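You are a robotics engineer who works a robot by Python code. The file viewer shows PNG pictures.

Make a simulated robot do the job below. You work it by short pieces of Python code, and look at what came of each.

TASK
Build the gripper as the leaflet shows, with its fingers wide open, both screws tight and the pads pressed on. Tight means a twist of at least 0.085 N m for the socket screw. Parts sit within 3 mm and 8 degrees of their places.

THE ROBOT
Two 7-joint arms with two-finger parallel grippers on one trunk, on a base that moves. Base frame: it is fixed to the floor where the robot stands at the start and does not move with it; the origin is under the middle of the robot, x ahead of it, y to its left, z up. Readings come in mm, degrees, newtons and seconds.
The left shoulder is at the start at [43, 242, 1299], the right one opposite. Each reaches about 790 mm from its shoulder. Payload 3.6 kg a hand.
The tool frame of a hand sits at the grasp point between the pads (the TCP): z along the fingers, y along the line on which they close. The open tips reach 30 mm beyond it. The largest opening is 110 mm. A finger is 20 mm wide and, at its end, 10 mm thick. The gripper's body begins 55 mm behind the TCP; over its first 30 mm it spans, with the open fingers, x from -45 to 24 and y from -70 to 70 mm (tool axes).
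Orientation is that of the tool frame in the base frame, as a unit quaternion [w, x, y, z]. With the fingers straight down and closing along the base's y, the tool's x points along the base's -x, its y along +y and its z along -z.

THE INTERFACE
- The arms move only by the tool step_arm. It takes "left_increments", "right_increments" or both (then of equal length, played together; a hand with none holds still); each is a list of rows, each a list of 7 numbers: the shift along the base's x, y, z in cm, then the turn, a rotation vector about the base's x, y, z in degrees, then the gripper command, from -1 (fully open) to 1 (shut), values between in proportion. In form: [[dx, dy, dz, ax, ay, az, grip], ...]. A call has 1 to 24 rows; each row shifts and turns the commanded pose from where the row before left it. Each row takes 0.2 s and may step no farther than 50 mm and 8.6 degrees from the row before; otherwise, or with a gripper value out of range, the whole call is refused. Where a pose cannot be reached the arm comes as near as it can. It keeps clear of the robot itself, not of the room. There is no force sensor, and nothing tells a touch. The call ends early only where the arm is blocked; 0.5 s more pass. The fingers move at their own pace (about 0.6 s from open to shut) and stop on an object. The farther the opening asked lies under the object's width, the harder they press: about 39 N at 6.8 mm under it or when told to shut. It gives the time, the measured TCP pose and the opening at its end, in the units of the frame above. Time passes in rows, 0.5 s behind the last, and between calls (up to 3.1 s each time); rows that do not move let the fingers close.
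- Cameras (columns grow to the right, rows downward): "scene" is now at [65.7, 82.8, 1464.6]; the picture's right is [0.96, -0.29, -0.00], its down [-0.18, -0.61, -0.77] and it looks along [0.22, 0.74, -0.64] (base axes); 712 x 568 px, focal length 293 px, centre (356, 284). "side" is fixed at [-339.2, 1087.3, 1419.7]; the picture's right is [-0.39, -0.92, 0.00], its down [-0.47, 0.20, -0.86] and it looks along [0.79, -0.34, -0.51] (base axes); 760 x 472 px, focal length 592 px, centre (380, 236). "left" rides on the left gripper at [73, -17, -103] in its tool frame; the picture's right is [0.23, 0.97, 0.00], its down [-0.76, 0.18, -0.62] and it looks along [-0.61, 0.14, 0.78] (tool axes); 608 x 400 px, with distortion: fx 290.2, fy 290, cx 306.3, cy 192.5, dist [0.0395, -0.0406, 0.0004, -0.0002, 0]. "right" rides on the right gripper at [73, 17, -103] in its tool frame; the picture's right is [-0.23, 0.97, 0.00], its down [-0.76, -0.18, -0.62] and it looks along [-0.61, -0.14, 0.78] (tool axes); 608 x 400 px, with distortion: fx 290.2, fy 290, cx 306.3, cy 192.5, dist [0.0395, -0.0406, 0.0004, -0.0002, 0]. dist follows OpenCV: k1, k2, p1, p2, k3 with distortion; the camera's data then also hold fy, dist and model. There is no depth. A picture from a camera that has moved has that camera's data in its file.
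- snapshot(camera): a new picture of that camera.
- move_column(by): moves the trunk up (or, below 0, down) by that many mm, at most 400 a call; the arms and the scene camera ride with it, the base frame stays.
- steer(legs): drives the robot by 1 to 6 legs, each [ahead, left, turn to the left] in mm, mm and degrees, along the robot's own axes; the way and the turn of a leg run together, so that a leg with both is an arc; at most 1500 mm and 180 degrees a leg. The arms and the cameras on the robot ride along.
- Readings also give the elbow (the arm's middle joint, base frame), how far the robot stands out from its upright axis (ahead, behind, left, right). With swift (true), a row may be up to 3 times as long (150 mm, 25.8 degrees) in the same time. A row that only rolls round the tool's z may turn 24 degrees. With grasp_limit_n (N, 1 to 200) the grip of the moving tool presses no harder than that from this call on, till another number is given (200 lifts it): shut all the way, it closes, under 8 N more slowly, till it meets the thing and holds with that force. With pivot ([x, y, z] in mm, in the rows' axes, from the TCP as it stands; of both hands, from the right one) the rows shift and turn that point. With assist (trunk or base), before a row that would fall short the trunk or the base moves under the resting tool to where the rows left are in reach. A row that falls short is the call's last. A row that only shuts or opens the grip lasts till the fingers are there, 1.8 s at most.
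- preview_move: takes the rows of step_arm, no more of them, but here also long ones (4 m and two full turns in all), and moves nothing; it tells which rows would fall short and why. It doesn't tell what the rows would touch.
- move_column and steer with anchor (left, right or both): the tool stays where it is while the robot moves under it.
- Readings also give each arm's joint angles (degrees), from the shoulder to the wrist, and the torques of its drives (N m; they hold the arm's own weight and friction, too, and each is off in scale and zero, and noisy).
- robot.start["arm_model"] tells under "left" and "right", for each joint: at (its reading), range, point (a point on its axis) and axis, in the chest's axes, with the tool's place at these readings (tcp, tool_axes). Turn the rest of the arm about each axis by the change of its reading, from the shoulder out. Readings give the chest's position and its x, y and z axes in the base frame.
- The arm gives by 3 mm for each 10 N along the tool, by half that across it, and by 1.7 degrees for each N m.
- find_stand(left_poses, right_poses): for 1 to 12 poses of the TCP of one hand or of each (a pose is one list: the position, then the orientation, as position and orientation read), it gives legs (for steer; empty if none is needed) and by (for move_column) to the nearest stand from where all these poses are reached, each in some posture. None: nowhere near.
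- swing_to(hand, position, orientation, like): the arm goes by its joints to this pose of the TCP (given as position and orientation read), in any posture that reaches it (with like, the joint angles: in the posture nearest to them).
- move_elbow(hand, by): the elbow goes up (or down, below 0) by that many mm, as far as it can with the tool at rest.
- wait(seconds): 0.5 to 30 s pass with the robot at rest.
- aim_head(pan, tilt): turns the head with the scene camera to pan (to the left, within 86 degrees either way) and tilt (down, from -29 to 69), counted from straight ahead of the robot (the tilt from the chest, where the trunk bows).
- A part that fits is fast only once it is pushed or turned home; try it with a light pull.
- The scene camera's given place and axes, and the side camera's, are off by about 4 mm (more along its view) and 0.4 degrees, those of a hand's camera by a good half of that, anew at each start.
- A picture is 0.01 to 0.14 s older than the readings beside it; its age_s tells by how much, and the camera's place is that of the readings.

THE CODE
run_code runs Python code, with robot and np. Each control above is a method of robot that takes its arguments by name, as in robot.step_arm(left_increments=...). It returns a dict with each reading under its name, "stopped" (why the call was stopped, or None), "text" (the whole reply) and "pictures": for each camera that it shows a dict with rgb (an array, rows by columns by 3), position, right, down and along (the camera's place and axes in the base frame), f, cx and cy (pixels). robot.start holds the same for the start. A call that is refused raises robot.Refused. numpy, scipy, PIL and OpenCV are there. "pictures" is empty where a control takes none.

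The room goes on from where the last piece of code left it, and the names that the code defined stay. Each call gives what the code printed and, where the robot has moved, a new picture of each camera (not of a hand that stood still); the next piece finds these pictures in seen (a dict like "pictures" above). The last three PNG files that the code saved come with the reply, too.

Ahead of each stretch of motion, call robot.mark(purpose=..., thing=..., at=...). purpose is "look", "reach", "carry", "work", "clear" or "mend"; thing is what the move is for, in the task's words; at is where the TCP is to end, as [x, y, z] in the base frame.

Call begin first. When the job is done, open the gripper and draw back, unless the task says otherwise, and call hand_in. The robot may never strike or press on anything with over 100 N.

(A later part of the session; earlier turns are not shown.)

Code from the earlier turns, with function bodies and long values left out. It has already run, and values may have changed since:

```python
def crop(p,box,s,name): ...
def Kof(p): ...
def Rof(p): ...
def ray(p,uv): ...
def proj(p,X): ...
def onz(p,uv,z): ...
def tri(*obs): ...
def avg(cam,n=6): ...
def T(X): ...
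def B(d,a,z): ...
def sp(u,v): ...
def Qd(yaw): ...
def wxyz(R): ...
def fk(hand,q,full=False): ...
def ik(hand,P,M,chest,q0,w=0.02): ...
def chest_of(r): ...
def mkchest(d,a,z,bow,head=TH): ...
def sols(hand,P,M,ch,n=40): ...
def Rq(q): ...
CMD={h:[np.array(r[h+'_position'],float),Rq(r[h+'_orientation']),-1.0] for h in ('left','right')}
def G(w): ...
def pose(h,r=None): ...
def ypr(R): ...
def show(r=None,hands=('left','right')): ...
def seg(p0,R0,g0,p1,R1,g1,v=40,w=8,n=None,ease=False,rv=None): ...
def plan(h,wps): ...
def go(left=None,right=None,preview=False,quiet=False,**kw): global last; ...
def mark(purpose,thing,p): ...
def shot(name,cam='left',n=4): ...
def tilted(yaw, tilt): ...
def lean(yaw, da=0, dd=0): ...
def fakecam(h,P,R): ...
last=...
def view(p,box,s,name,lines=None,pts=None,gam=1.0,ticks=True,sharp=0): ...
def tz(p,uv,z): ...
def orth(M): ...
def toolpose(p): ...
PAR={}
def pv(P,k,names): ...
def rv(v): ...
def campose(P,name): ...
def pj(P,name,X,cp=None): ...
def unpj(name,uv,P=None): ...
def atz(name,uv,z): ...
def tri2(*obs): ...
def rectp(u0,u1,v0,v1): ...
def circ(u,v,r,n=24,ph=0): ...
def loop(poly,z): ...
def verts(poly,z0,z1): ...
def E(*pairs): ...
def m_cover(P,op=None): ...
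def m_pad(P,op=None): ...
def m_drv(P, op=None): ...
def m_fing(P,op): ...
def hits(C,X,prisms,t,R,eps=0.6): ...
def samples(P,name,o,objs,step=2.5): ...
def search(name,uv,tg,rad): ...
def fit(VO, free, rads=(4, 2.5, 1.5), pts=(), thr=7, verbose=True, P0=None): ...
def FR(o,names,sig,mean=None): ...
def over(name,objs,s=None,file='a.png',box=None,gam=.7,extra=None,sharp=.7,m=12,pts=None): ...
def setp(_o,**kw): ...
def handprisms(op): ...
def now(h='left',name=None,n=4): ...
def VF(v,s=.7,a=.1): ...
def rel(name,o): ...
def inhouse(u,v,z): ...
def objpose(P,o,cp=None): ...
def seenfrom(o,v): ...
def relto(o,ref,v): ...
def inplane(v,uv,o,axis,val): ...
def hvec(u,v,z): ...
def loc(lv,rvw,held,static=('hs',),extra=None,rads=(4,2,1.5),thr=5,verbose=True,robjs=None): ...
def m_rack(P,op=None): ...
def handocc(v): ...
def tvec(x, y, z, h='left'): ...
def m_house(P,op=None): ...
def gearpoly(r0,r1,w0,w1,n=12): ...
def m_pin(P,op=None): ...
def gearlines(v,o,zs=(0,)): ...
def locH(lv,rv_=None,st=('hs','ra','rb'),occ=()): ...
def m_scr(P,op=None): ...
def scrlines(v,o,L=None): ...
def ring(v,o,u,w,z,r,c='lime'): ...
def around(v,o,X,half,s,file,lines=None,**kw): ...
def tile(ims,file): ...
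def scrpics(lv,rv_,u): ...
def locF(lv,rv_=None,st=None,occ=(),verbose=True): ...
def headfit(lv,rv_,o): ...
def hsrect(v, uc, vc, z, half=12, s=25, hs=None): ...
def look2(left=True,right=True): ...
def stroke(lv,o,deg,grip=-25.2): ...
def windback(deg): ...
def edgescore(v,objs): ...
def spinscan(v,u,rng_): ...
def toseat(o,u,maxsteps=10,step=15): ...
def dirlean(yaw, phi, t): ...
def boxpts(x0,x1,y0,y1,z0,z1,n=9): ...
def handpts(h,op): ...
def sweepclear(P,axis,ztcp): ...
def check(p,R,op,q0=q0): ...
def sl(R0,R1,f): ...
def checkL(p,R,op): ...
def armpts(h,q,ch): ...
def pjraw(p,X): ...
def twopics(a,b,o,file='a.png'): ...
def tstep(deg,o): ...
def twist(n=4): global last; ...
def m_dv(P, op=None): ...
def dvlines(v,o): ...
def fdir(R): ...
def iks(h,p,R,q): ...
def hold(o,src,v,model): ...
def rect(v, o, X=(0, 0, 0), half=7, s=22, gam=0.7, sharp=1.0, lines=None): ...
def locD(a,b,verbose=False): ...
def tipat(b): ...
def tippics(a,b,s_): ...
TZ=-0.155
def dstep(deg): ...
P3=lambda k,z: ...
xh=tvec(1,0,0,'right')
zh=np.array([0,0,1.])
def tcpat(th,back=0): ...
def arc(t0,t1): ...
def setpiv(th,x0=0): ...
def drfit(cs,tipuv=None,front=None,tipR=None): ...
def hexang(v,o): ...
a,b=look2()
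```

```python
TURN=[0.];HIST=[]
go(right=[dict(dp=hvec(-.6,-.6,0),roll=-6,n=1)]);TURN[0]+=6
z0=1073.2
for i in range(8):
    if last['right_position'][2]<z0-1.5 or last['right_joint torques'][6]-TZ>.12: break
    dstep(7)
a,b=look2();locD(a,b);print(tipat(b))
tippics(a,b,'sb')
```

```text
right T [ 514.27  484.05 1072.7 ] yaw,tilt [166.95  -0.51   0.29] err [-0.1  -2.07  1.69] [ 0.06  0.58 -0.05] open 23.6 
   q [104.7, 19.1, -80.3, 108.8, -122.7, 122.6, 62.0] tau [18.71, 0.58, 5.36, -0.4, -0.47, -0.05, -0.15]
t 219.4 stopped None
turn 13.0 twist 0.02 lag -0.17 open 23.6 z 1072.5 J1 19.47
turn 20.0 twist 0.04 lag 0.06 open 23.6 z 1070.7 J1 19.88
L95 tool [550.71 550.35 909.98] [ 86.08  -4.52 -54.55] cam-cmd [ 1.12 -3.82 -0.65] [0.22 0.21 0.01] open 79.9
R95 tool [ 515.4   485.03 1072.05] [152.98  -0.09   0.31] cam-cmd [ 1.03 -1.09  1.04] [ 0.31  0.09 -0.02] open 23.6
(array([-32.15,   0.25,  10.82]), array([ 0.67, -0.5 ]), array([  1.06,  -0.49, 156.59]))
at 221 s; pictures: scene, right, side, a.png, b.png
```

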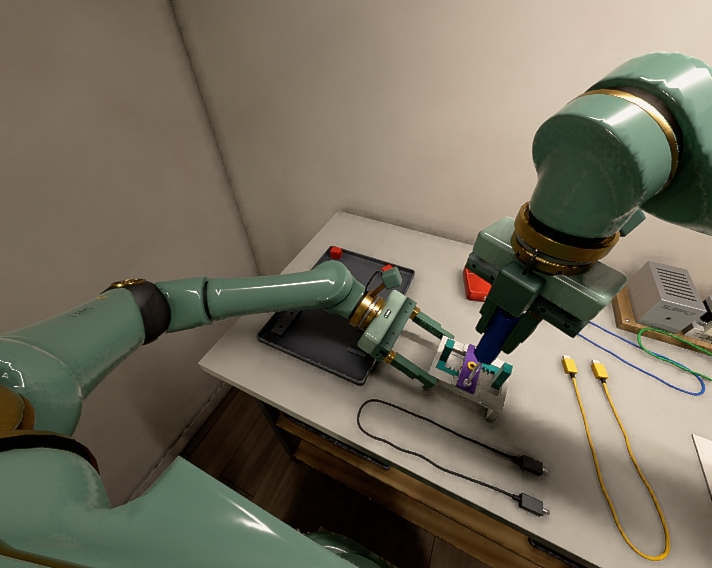

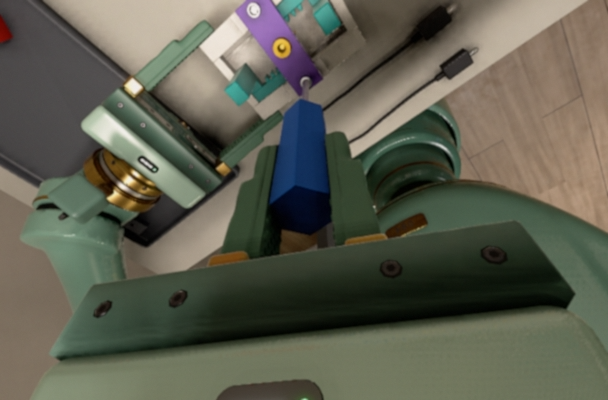

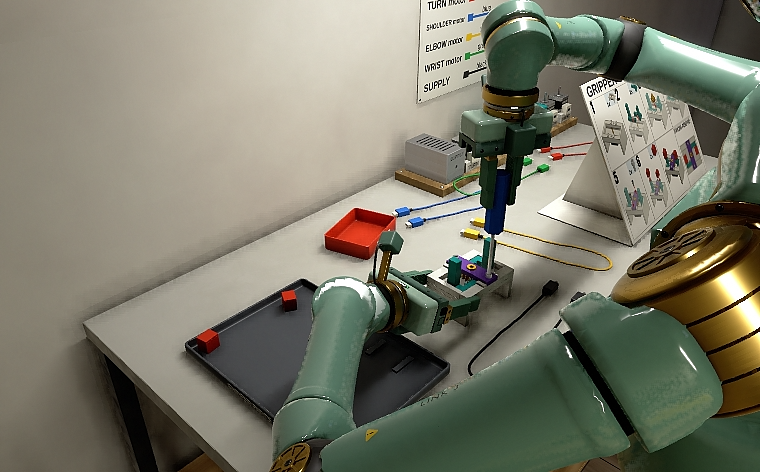

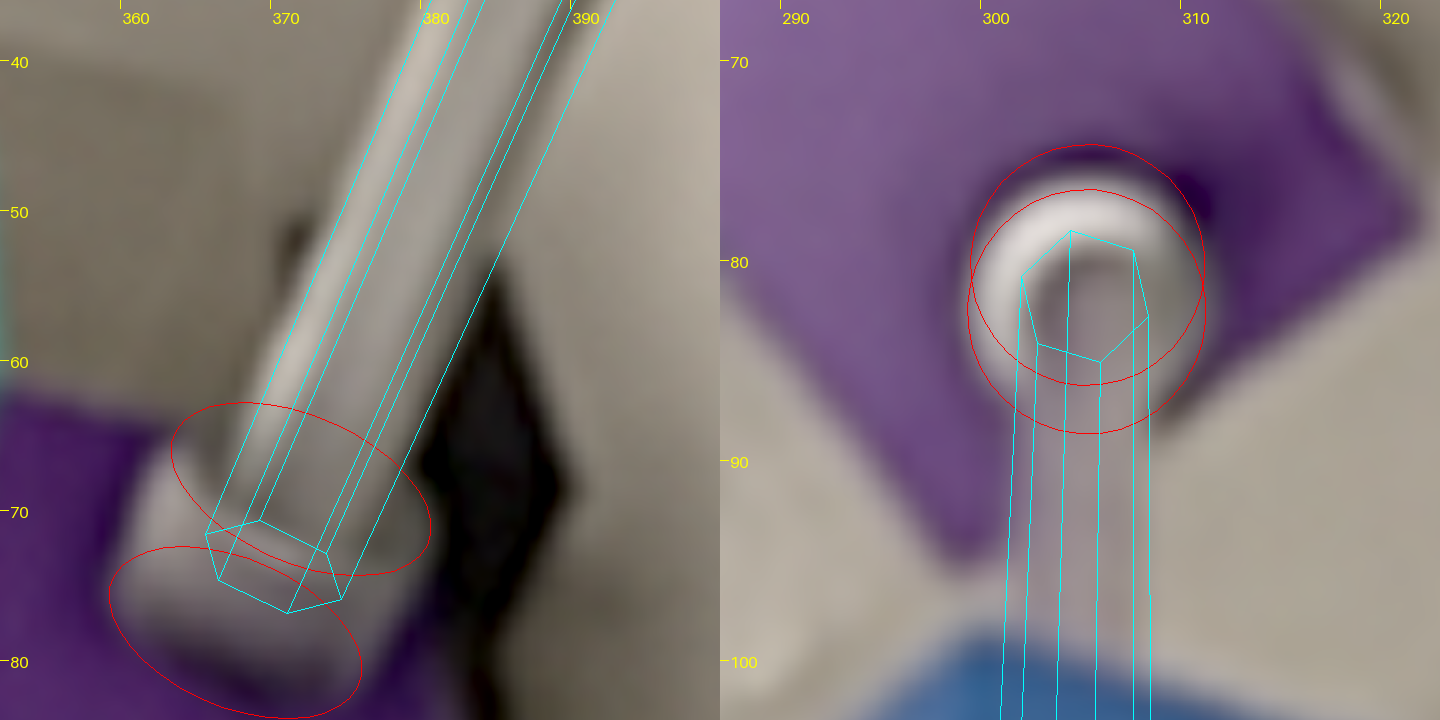

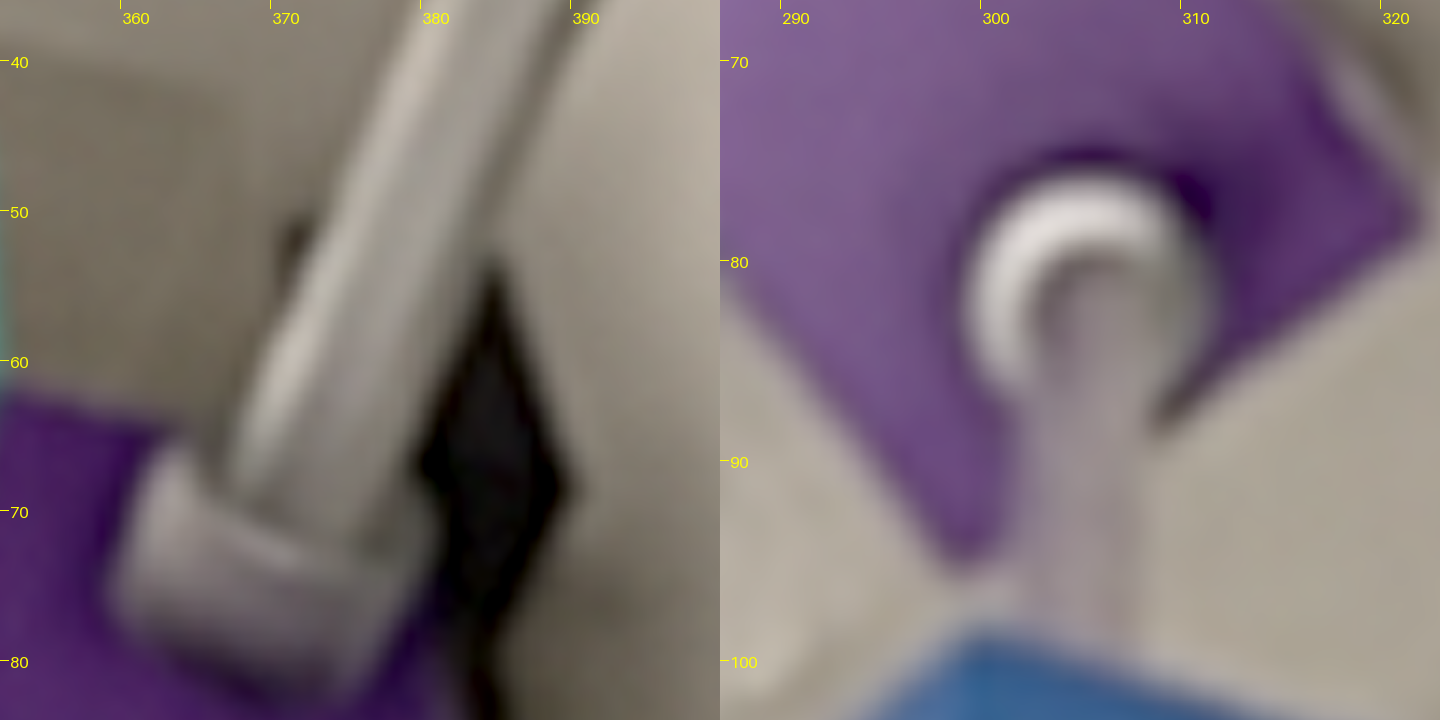

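```python
TURN=[0.];HIST=[]
go(right=[dict(dp=(0,0,-1.3),roll=-4,n=1),dict(roll=-24,n=2)],quiet=True);TURN[0]=28
print(last['right_joint torques'],last['right_position'])
prev=0
for i in range(4):
    t=dstep(9)
    if (t+prev)/2>.17 or t>.23: break
    prev=t
    if TURN[0]>=55: break
twist(2);print(last['right_joint angles'],ypr(pose('right')[1]))
```

```text
[20.91, 1.42, 6.67, -0.42, -0.53, 0.04, -0.01] [268.4, 655.2, 1070.0]
turn 37.0 twist 0.21 lag 0.33 open 23.6 z 1070.1 J1 21.0
turn 46.0 twist 0.15 lag 0.54 open 23.6 z 1070.1 J1 19.53
twist [0.12 0.08] mean 0.100
[97.9, 17.2, -73.7, 108.9, -135.0, 134.0, 115.9] [107.18  -0.26  -0.23]
at 224 s; pictures: scene, right, side
```

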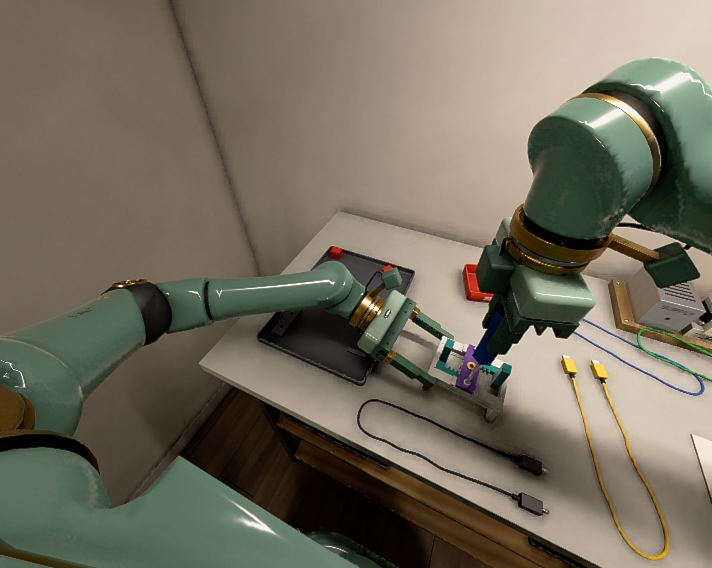

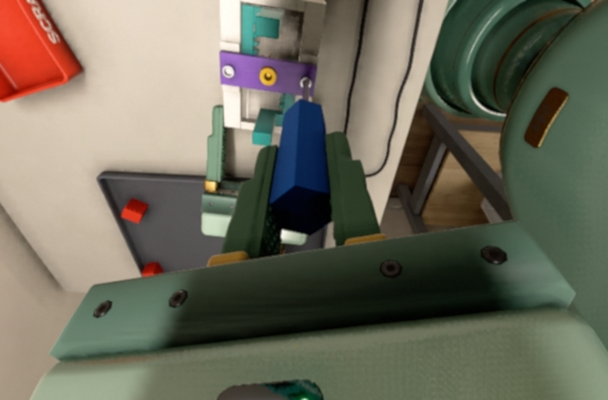

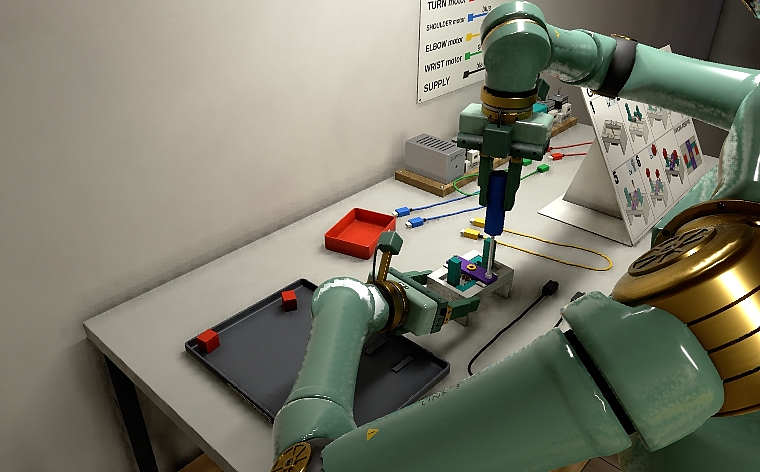

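```python
dstep(9);twist(1)
go(right=[dict(roll=6.5,n=1)]);print('twist',last['right_joint torques'][6]-TZ)
go(right=[dict(dp=(0,0,7),n=2)])
a,b=look2();locD(a,b);print(tipat(b))
tippics(a,b,'sb')
```

```text
turn 55.0 twist 0.15 lag 0.31 open 23.6 z 1071.1 J1 18.68
twist [0.14] mean 0.145
right T [ 513.77  485.37 1068.4 ] yaw,tilt [104.11  -0.15   0.18] err [-0.6  -0.75 -1.31] [ 0.1   0.21 -0.39] open 23.6 
   q [97.4, 17.6, -73.1, 109.3, -135.3, 134.1, 118.7] tau [19.62, 0.86, 5.72, 0.22, -0.23, -0.02, -0.23]
t 225.8 stopped None
twist -0.07500000000000001
right T [ 513.42  486.3  1073.7 ] yaw,tilt [104.52  -0.09  -0.07] err [-0.95  0.18 -3.01] [-0.1   0.05  0.02] open 23.6 
   q [98.1, 17.2, -73.3, 109.1, -135.0, 134.4, 118.4] tau [22.79, 0.9, 8.77, -0.33, 0.06, 0.25, -0.1]
t 226.4 stopped None
L96 tool [550.31 553.18 912.04] [ 86.6   -5.01 -54.69] cam-cmd [ 0.72 -0.99  1.41] [-0.41  0.54 -0.41] open 79.9
R96 tool [ 513.81  485.96 1074.3 ] [104.65  -0.09  -0.08] cam-cmd [-0.56 -0.16 -2.41] [-0.08  0.09  0.15] open 23.6
(array([-32.09,  -0.  ,  11.35]), array([ 0.34, -0.5 ]), array([  0.66,  -0.24, 108.59]))
at 226 s; pictures: scene, right, side, a.png, b.png
```

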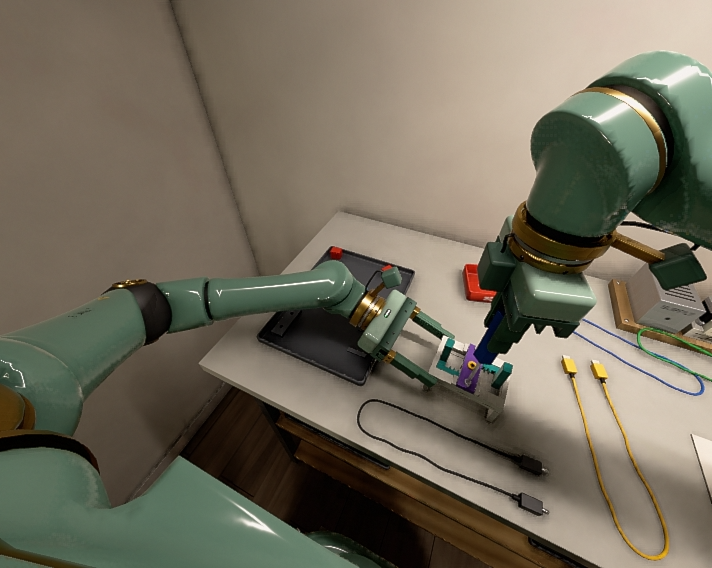

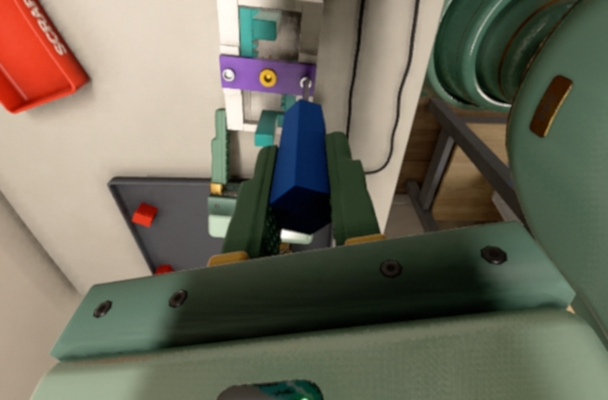

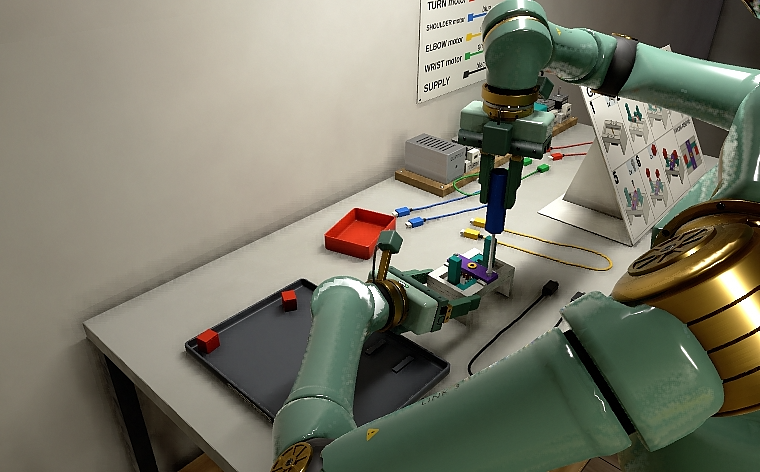

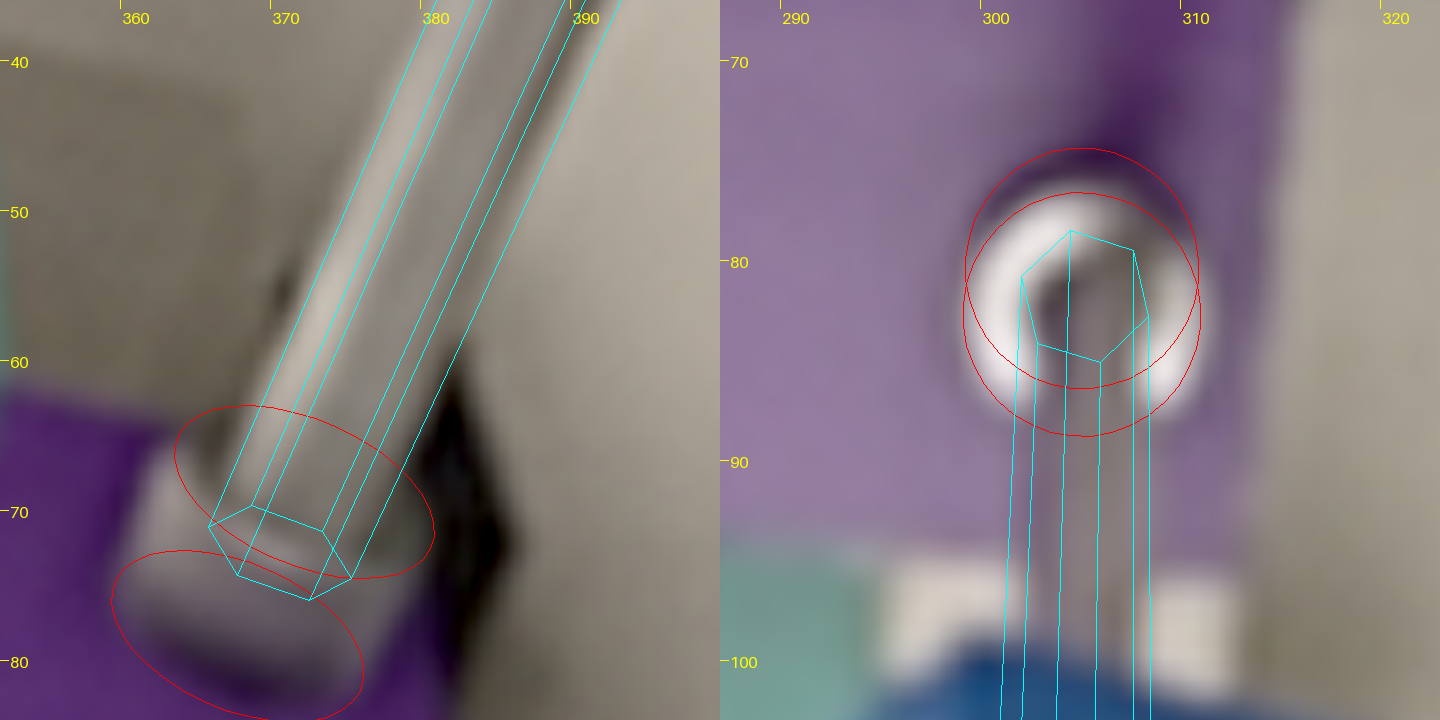

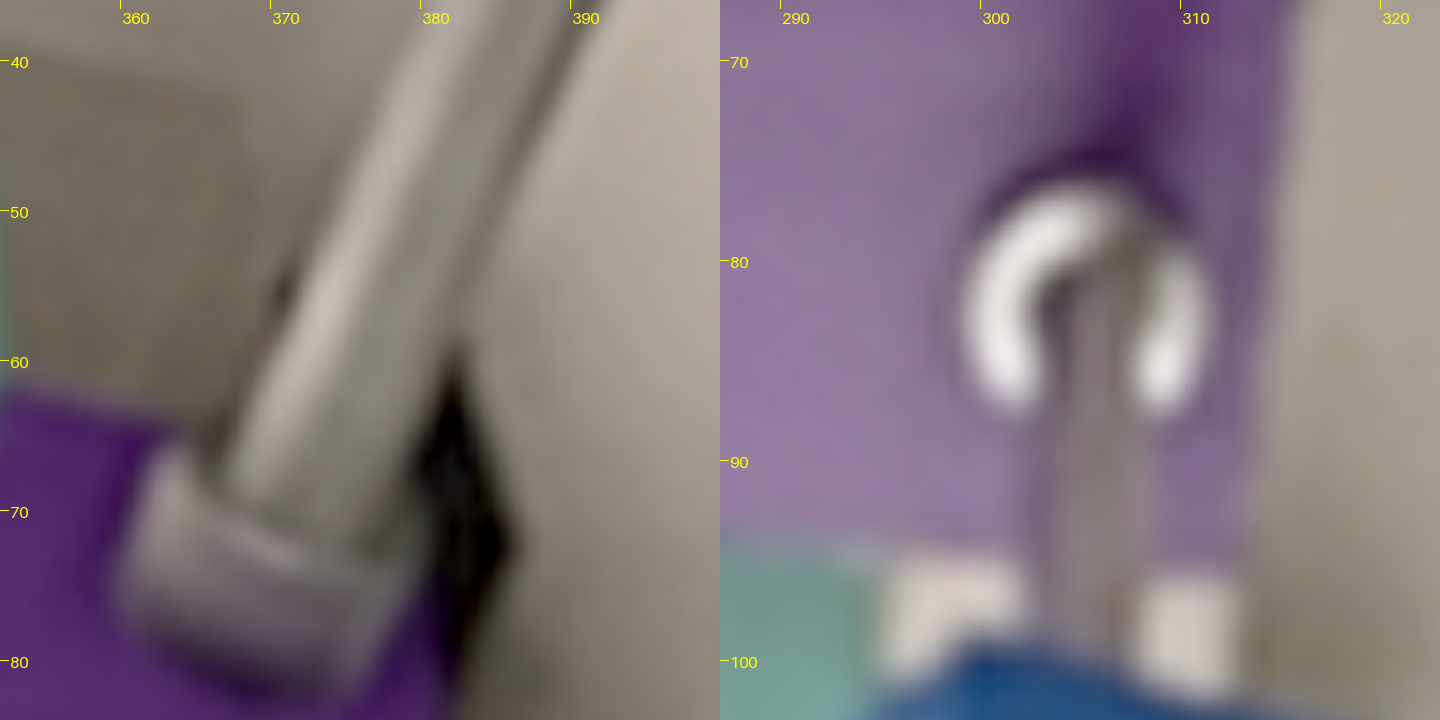

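```python
go(right=[dict(dp=(0,0,-3),n=1)])
for i in range(3):
    t=dstep(-3.5);print('   J3',last['right_joint torques'][2],'left z',last['left_position'][2])
    if last['right_position'][2]>1072.8 or t<-.13: break
a,b=look2();PAR['hs.z']=911.53;locD(a,b);print(tipat(b))
tippics(a,b,'sb')
```

```text
right T [ 513.11  485.12 1071.9 ] yaw,tilt [104.52  -0.16   0.01] err [-1.26 -1.   -1.81] [-0.05  0.15  0.02] open 23.6 
   q [97.9, 17.4, -73.2, 109.3, -135.1, 134.3, 118.5] tau [21.09, 0.67, 7.46, -0.38, -0.1, 0.23, -0.1]
t 226.9 stopped None
turn 51.5 twist 0.07 lag 0.16 open 23.6 z 1071.5 J1 22.01
   J3 7.78 left z 910.3
turn 48.0 twist 0.04 lag 0.15 open 23.6 z 1073.1 J1 22.16
   J3 7.65 left z 910.3
L97 tool [550.88 552.67 909.91] [ 86.22  -4.72 -54.66] cam-cmd [ 1.28 -1.49 -0.72] [-0.22  0.34 -0.16] open 79.9
R97 tool [ 514.65  484.36 1072.84] [111.7   -0.19   0.31] cam-cmd [ 0.27 -1.77 -0.87] [0.31 0.19 0.2 ] open 23.6
(array([-32.14,   0.02,  11.81]), array([ 0.52, -0.84]), array([  1.07,  -0.52, 115.48]))
at 228 s; pictures: scene, right, side, a.png, b.png
```

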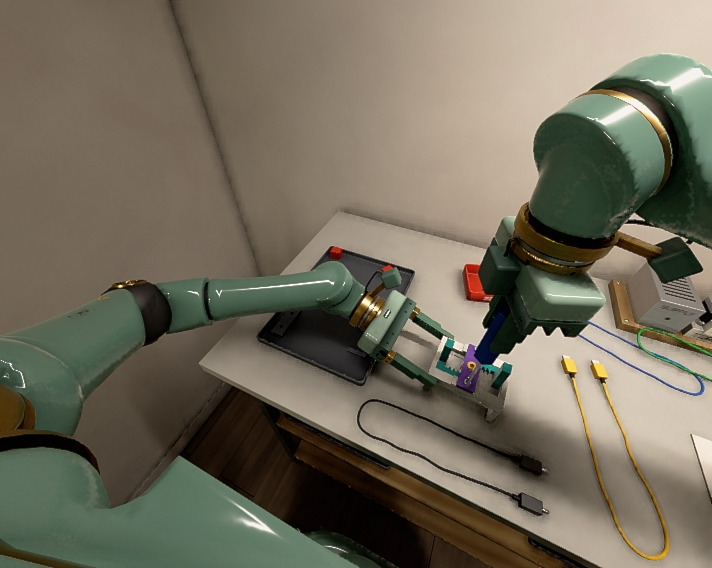

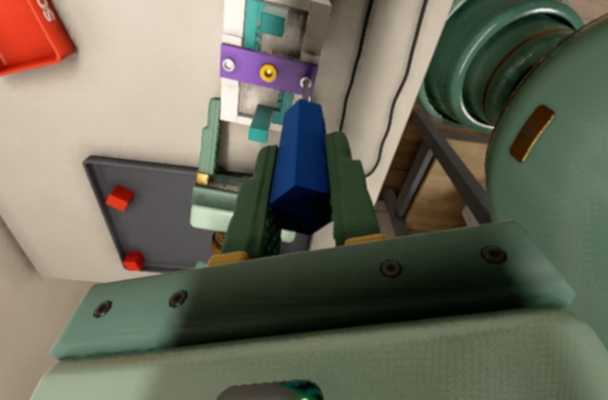

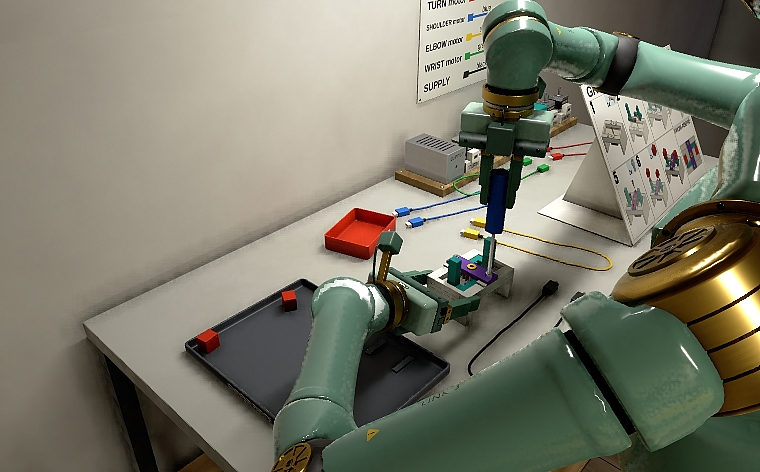

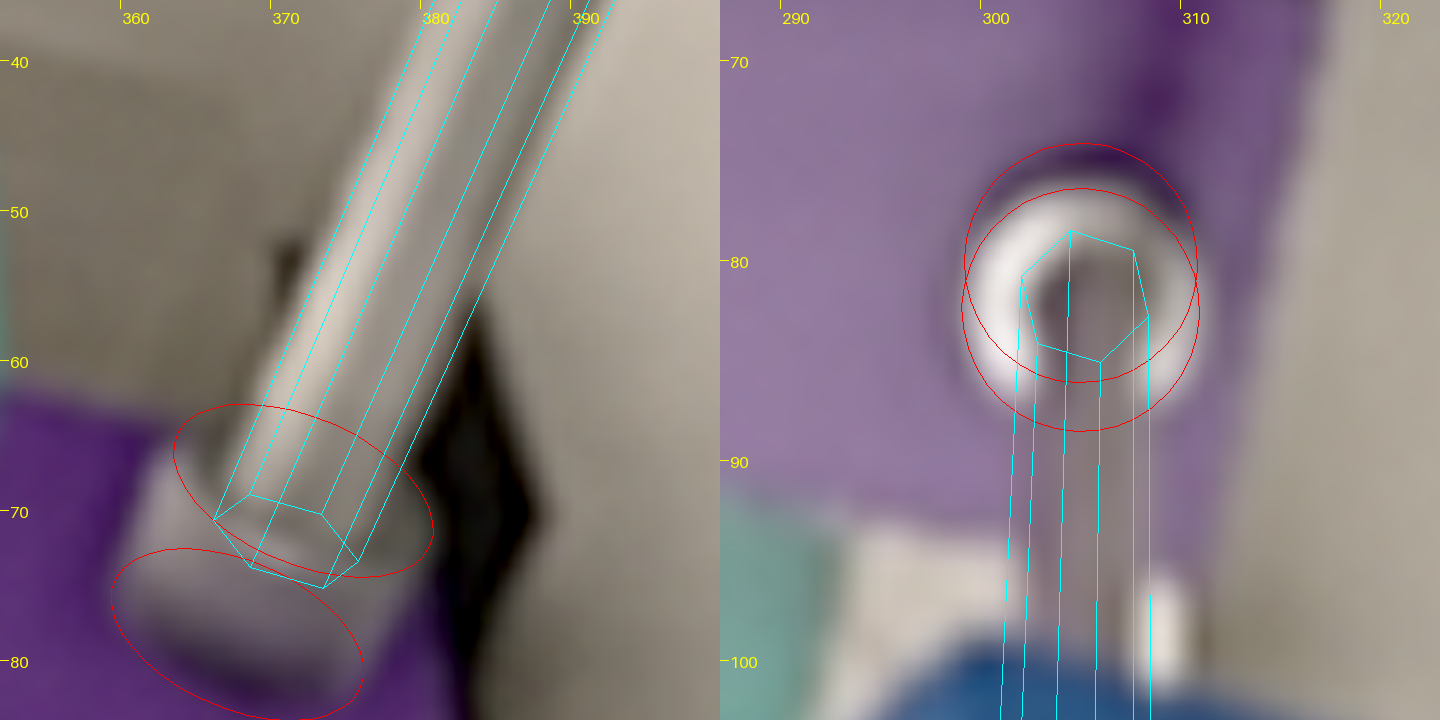

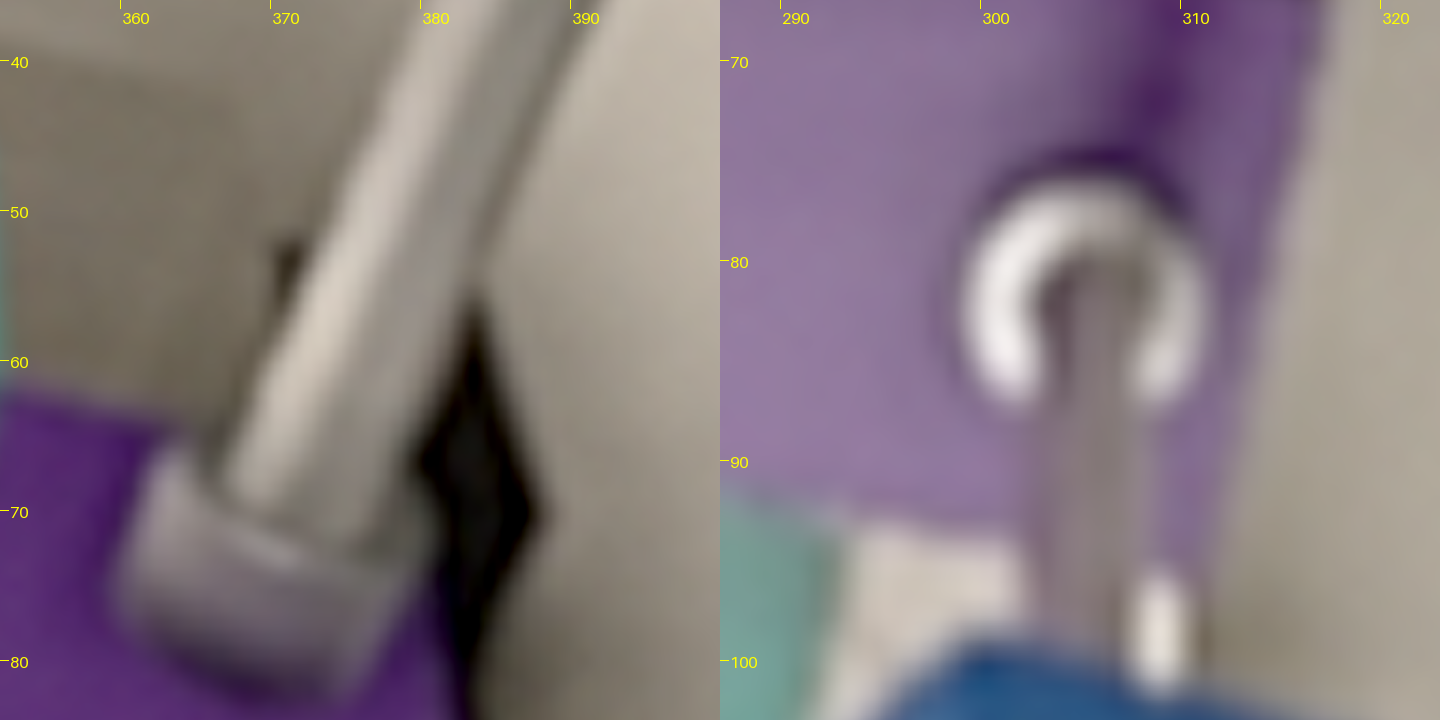

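```python
for i in range(3):
    go(right=[dict(dp=(0,0,1.),roll=3,n=1)],quiet=True);TURN[0]-=3
    t=last['right_joint torques'][6]-TZ;ez=last['right_position'][2]-CMD['right'][0][2]
    print('twist %.2f'%t,'z',last['right_position'][2],'ez %.1f'%ez,last['right_joint torques'],'left z',last['left_position'][2])
    if last['right_joint torques'][2]<7.1 or t<-.07: break
a,b=look2();locD(a,b);print(tipat(b))
tippics(a,b,'sb')
```

```text
twist 0.01 z 1075.2 ez 0.5 [19.9, 1.3, 6.3, -0.17, -0.26, 0.24, -0.15] left z 909.4
L98 tool [549.78 552.77 908.26] [ 85.68  -4.54 -54.57] cam-cmd [ 0.19 -1.4  -2.37] [ 0.13  0.11 -0.04] open 79.9
R98 tool [ 514.73  484.15 1076.41] [114.29  -0.14   0.06] cam-cmd [ 0.36 -1.98  1.7 ] [ 0.06  0.14 -0.21] open 23.6
(array([-32.01,  -0.9 ,  15.88]), array([ 0.5 , -0.59]), array([  0.88,  -0.3 , 118.08]))
at 229 s; pictures: scene, right, side, a.png, b.png
```

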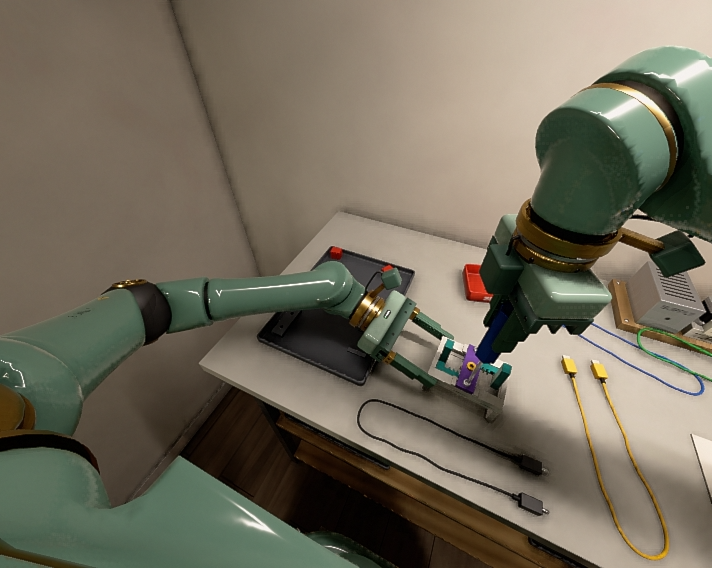

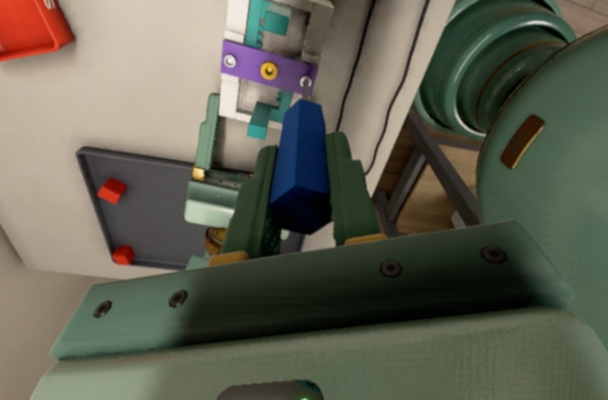

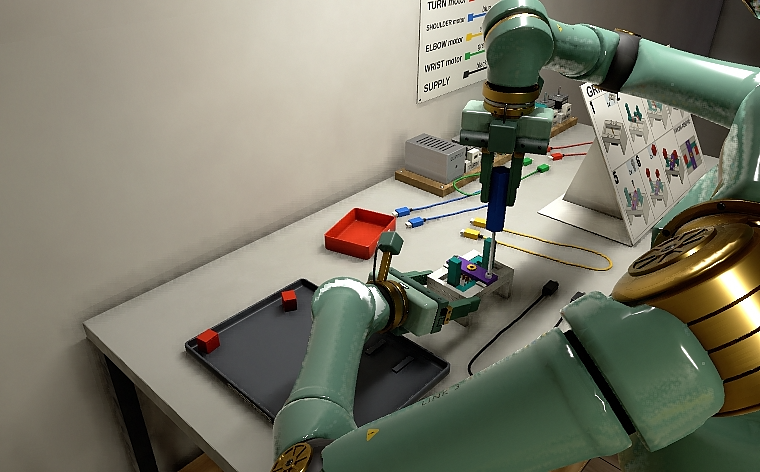

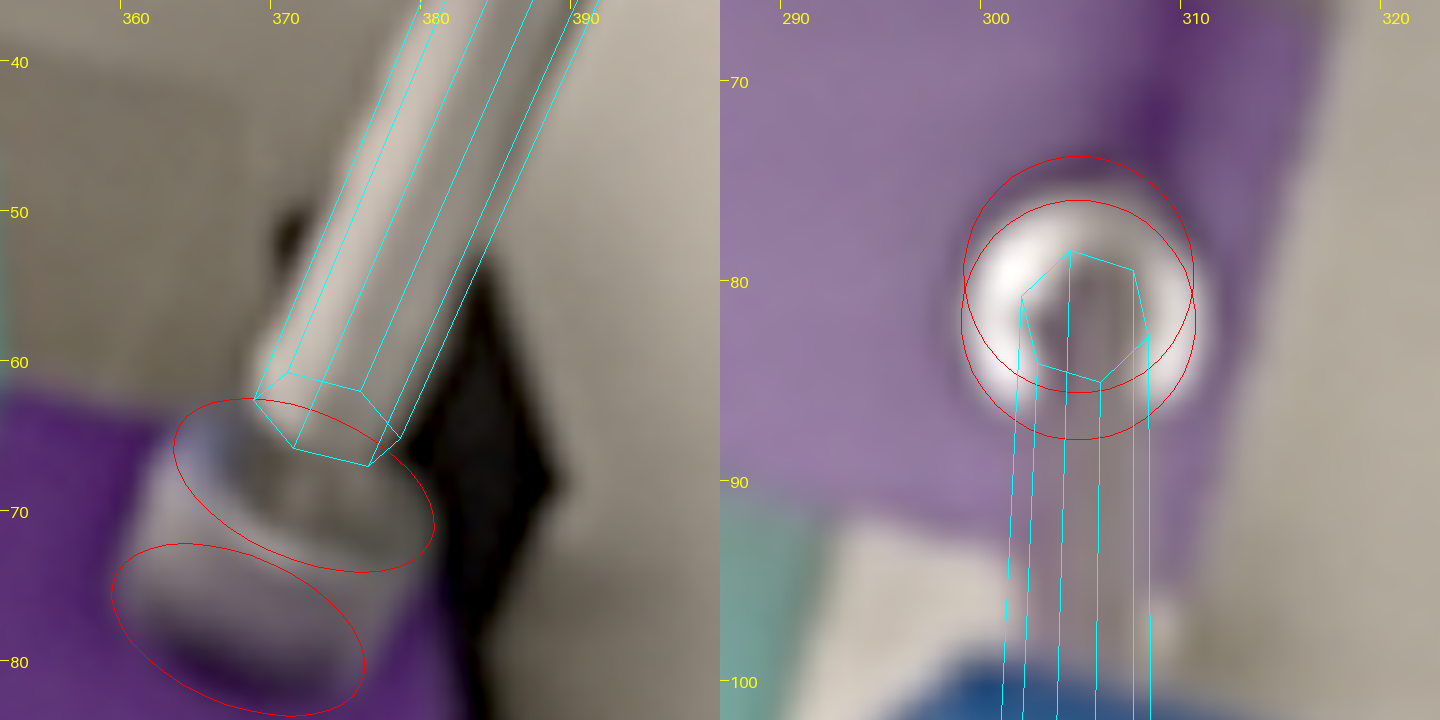

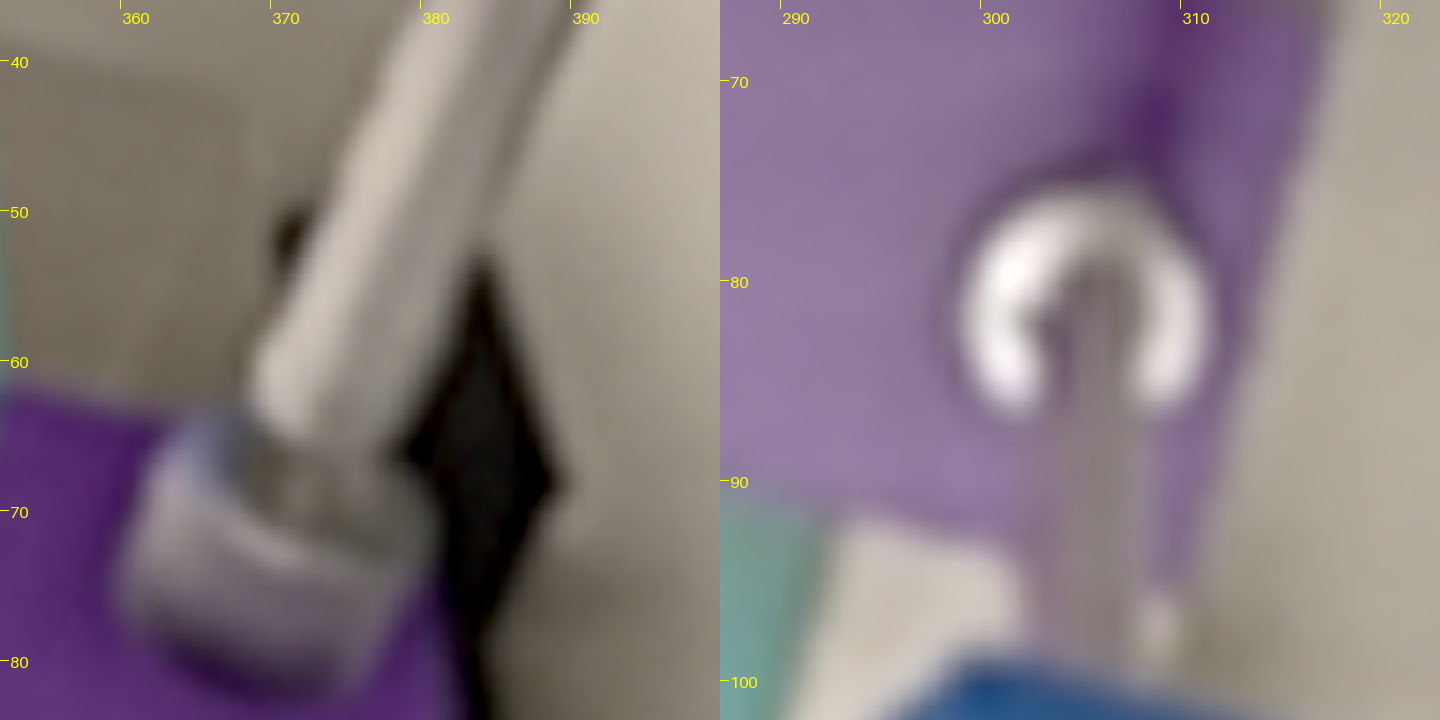

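```python
H2b=list(HIST)
tp=tipat(b)[0];d=np.array([32,0,18.5])-tp;yaw=ypr(CMD['right'][1])[0];need=(185+PAR['hs.rz'])-yaw;print(d,yaw,need)
mark('work','first socket screw',tuple(inhouse(32,0,13.85+145)))
go(right=[dict(dp=(0,0,6),n=1),dict(roll=need-34,n=2),dict(dp=hvec(d[0],d[1],d[2]-6),roll=34,n=4)])
a,b=look2();locD(a,b);print(tipat(b),pv(PAR,'hs',('x','y','rz')))
tippics(a,b,'sa')
```

```text
[64.01  0.9   2.62] 114.5 66.57480075964884
right T [ 578.14  481.87 1076.9 ] yaw,tilt [-178.76   -0.25   -0.07] err [-0.16 -0.76 -0.43] [-0.16  0.2   0.17] open 23.6 
   q [108.8, 17.8, -85.4, 95.3, -120.3, 119.3, 37.2] tau [21.34, 1.85, 7.49, -0.28, -0.27, 0.04, -0.15]
t 230.4 stopped None
L99 tool [549.87 552.7  908.4 ] [ 85.69  -4.52 -54.56] cam-cmd [ 0.28 -1.46 -2.23] [ 0.17  0.11 -0.02] open 79.9
R99 tool [ 577.84  482.05 1076.4 ] [-178.98   -0.24   -0.03] cam-cmd [-0.46 -0.59 -0.93] [-0.03  0.24 -0.06] open 23.6
(array([31.45,  0.23, 16.02]), array([0.84, 0.09]), array([  -1.3 ,   -0.09, -175.12])) [545.3  483.55  -3.99]
at 230 s; pictures: scene, right, side, a.png, b.png
```

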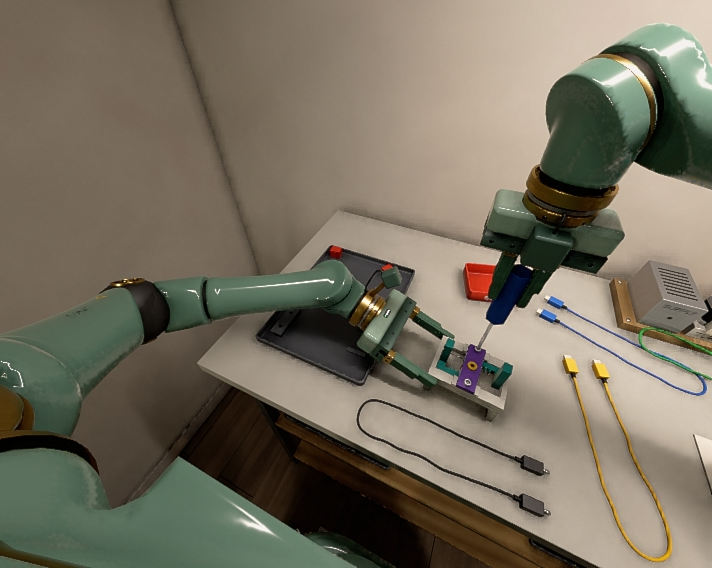

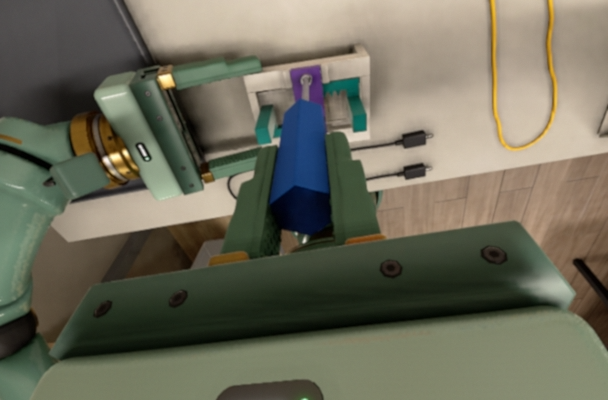

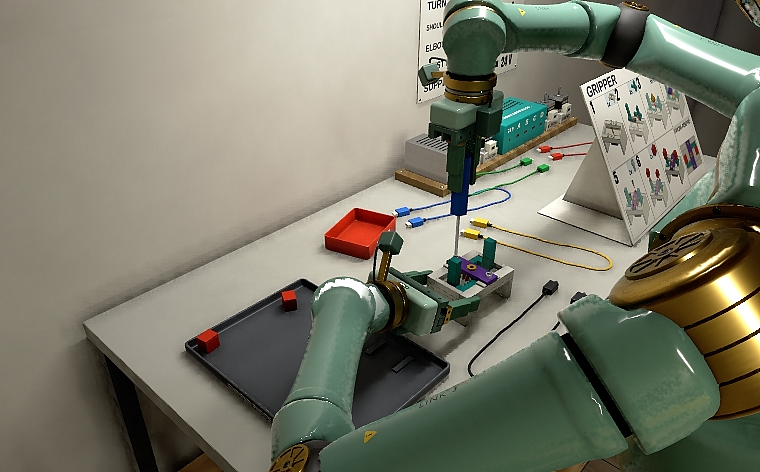

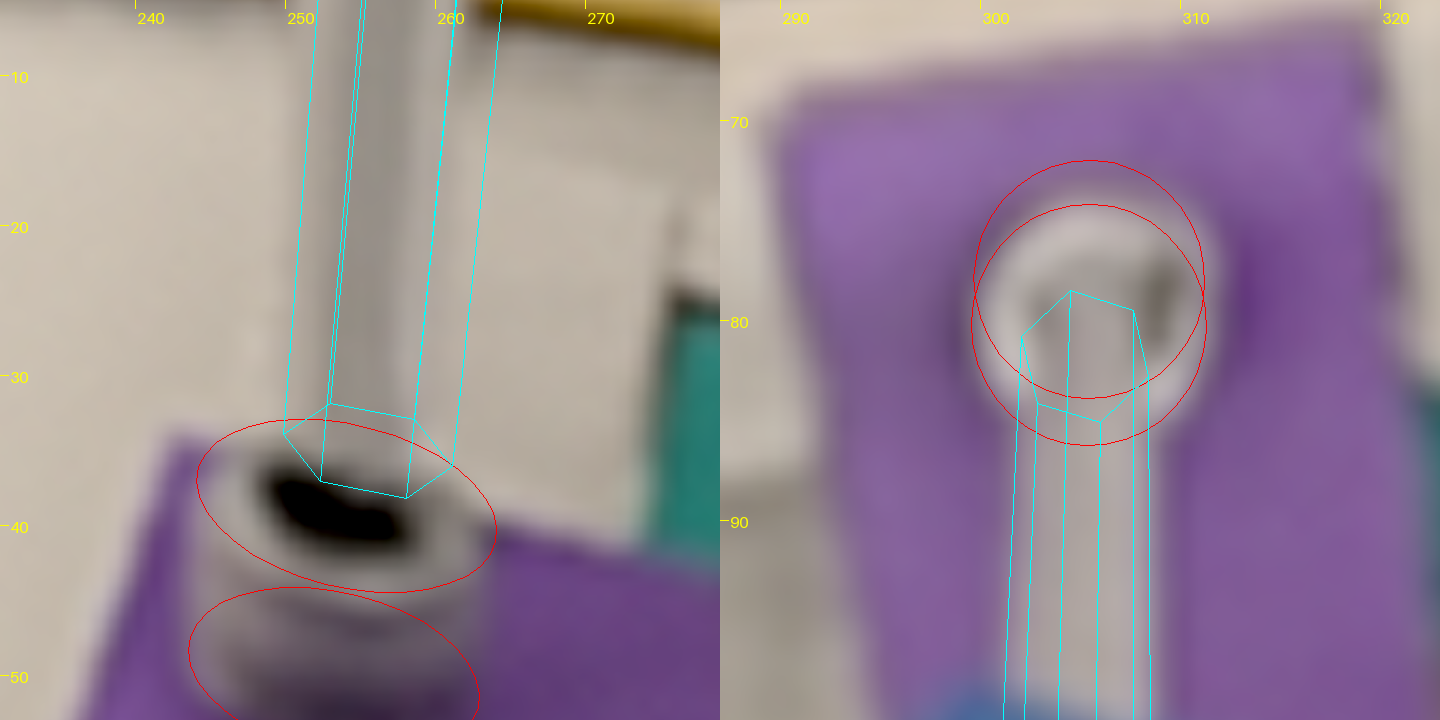

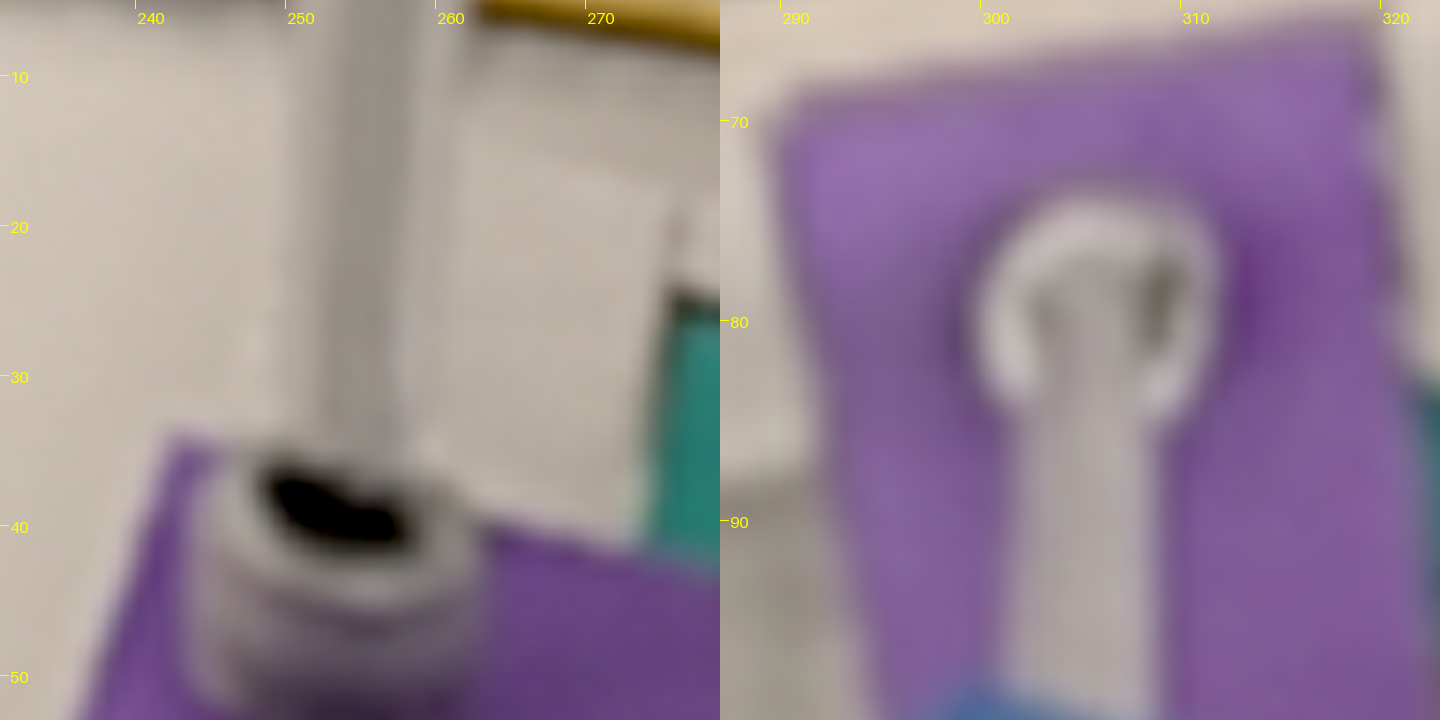

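```python
go(right=[dict(dp=hvec(.7,-.3,-1),n=1),dict(n=1),dict(dp=(0,0,-5.8),n=2)])
a,b=look2();locD(a,b);print(tipat(b))
tippics(a,b,'sa')
```

```text
right T [ 578.19  480.53 1070.3 ] yaw,tilt [-178.9    -0.38   -0.16] err [-0.79 -1.76 -0.23] [-0.3   0.28  0.03] open 23.6 
   q [108.1, 17.8, -85.7, 95.2, -120.6, 118.8, 37.5] tau [21.84, 1.1, 6.75, -1.05, -0.48, -0.1, -0.14]
t 231.7 stopped None
L100 tool [550.05 552.55 908.47] [ 85.76  -4.48 -54.55] cam-cmd [ 0.46 -1.61 -2.16] [0.2  0.11 0.02] open 79.9
R100 tool [ 578.99  480.67 1070.69] [-179.     -0.43   -0.19] cam-cmd [ 0.01 -1.62  0.16] [-0.19  0.43 -0.08] open 23.6
(array([31.74,  0.09,  9.76]), array([1.02, 0.25]), array([  -1.58,   -0.32, -175.21]))
at 232 s; pictures: scene, right, side, a.png, b.png
```

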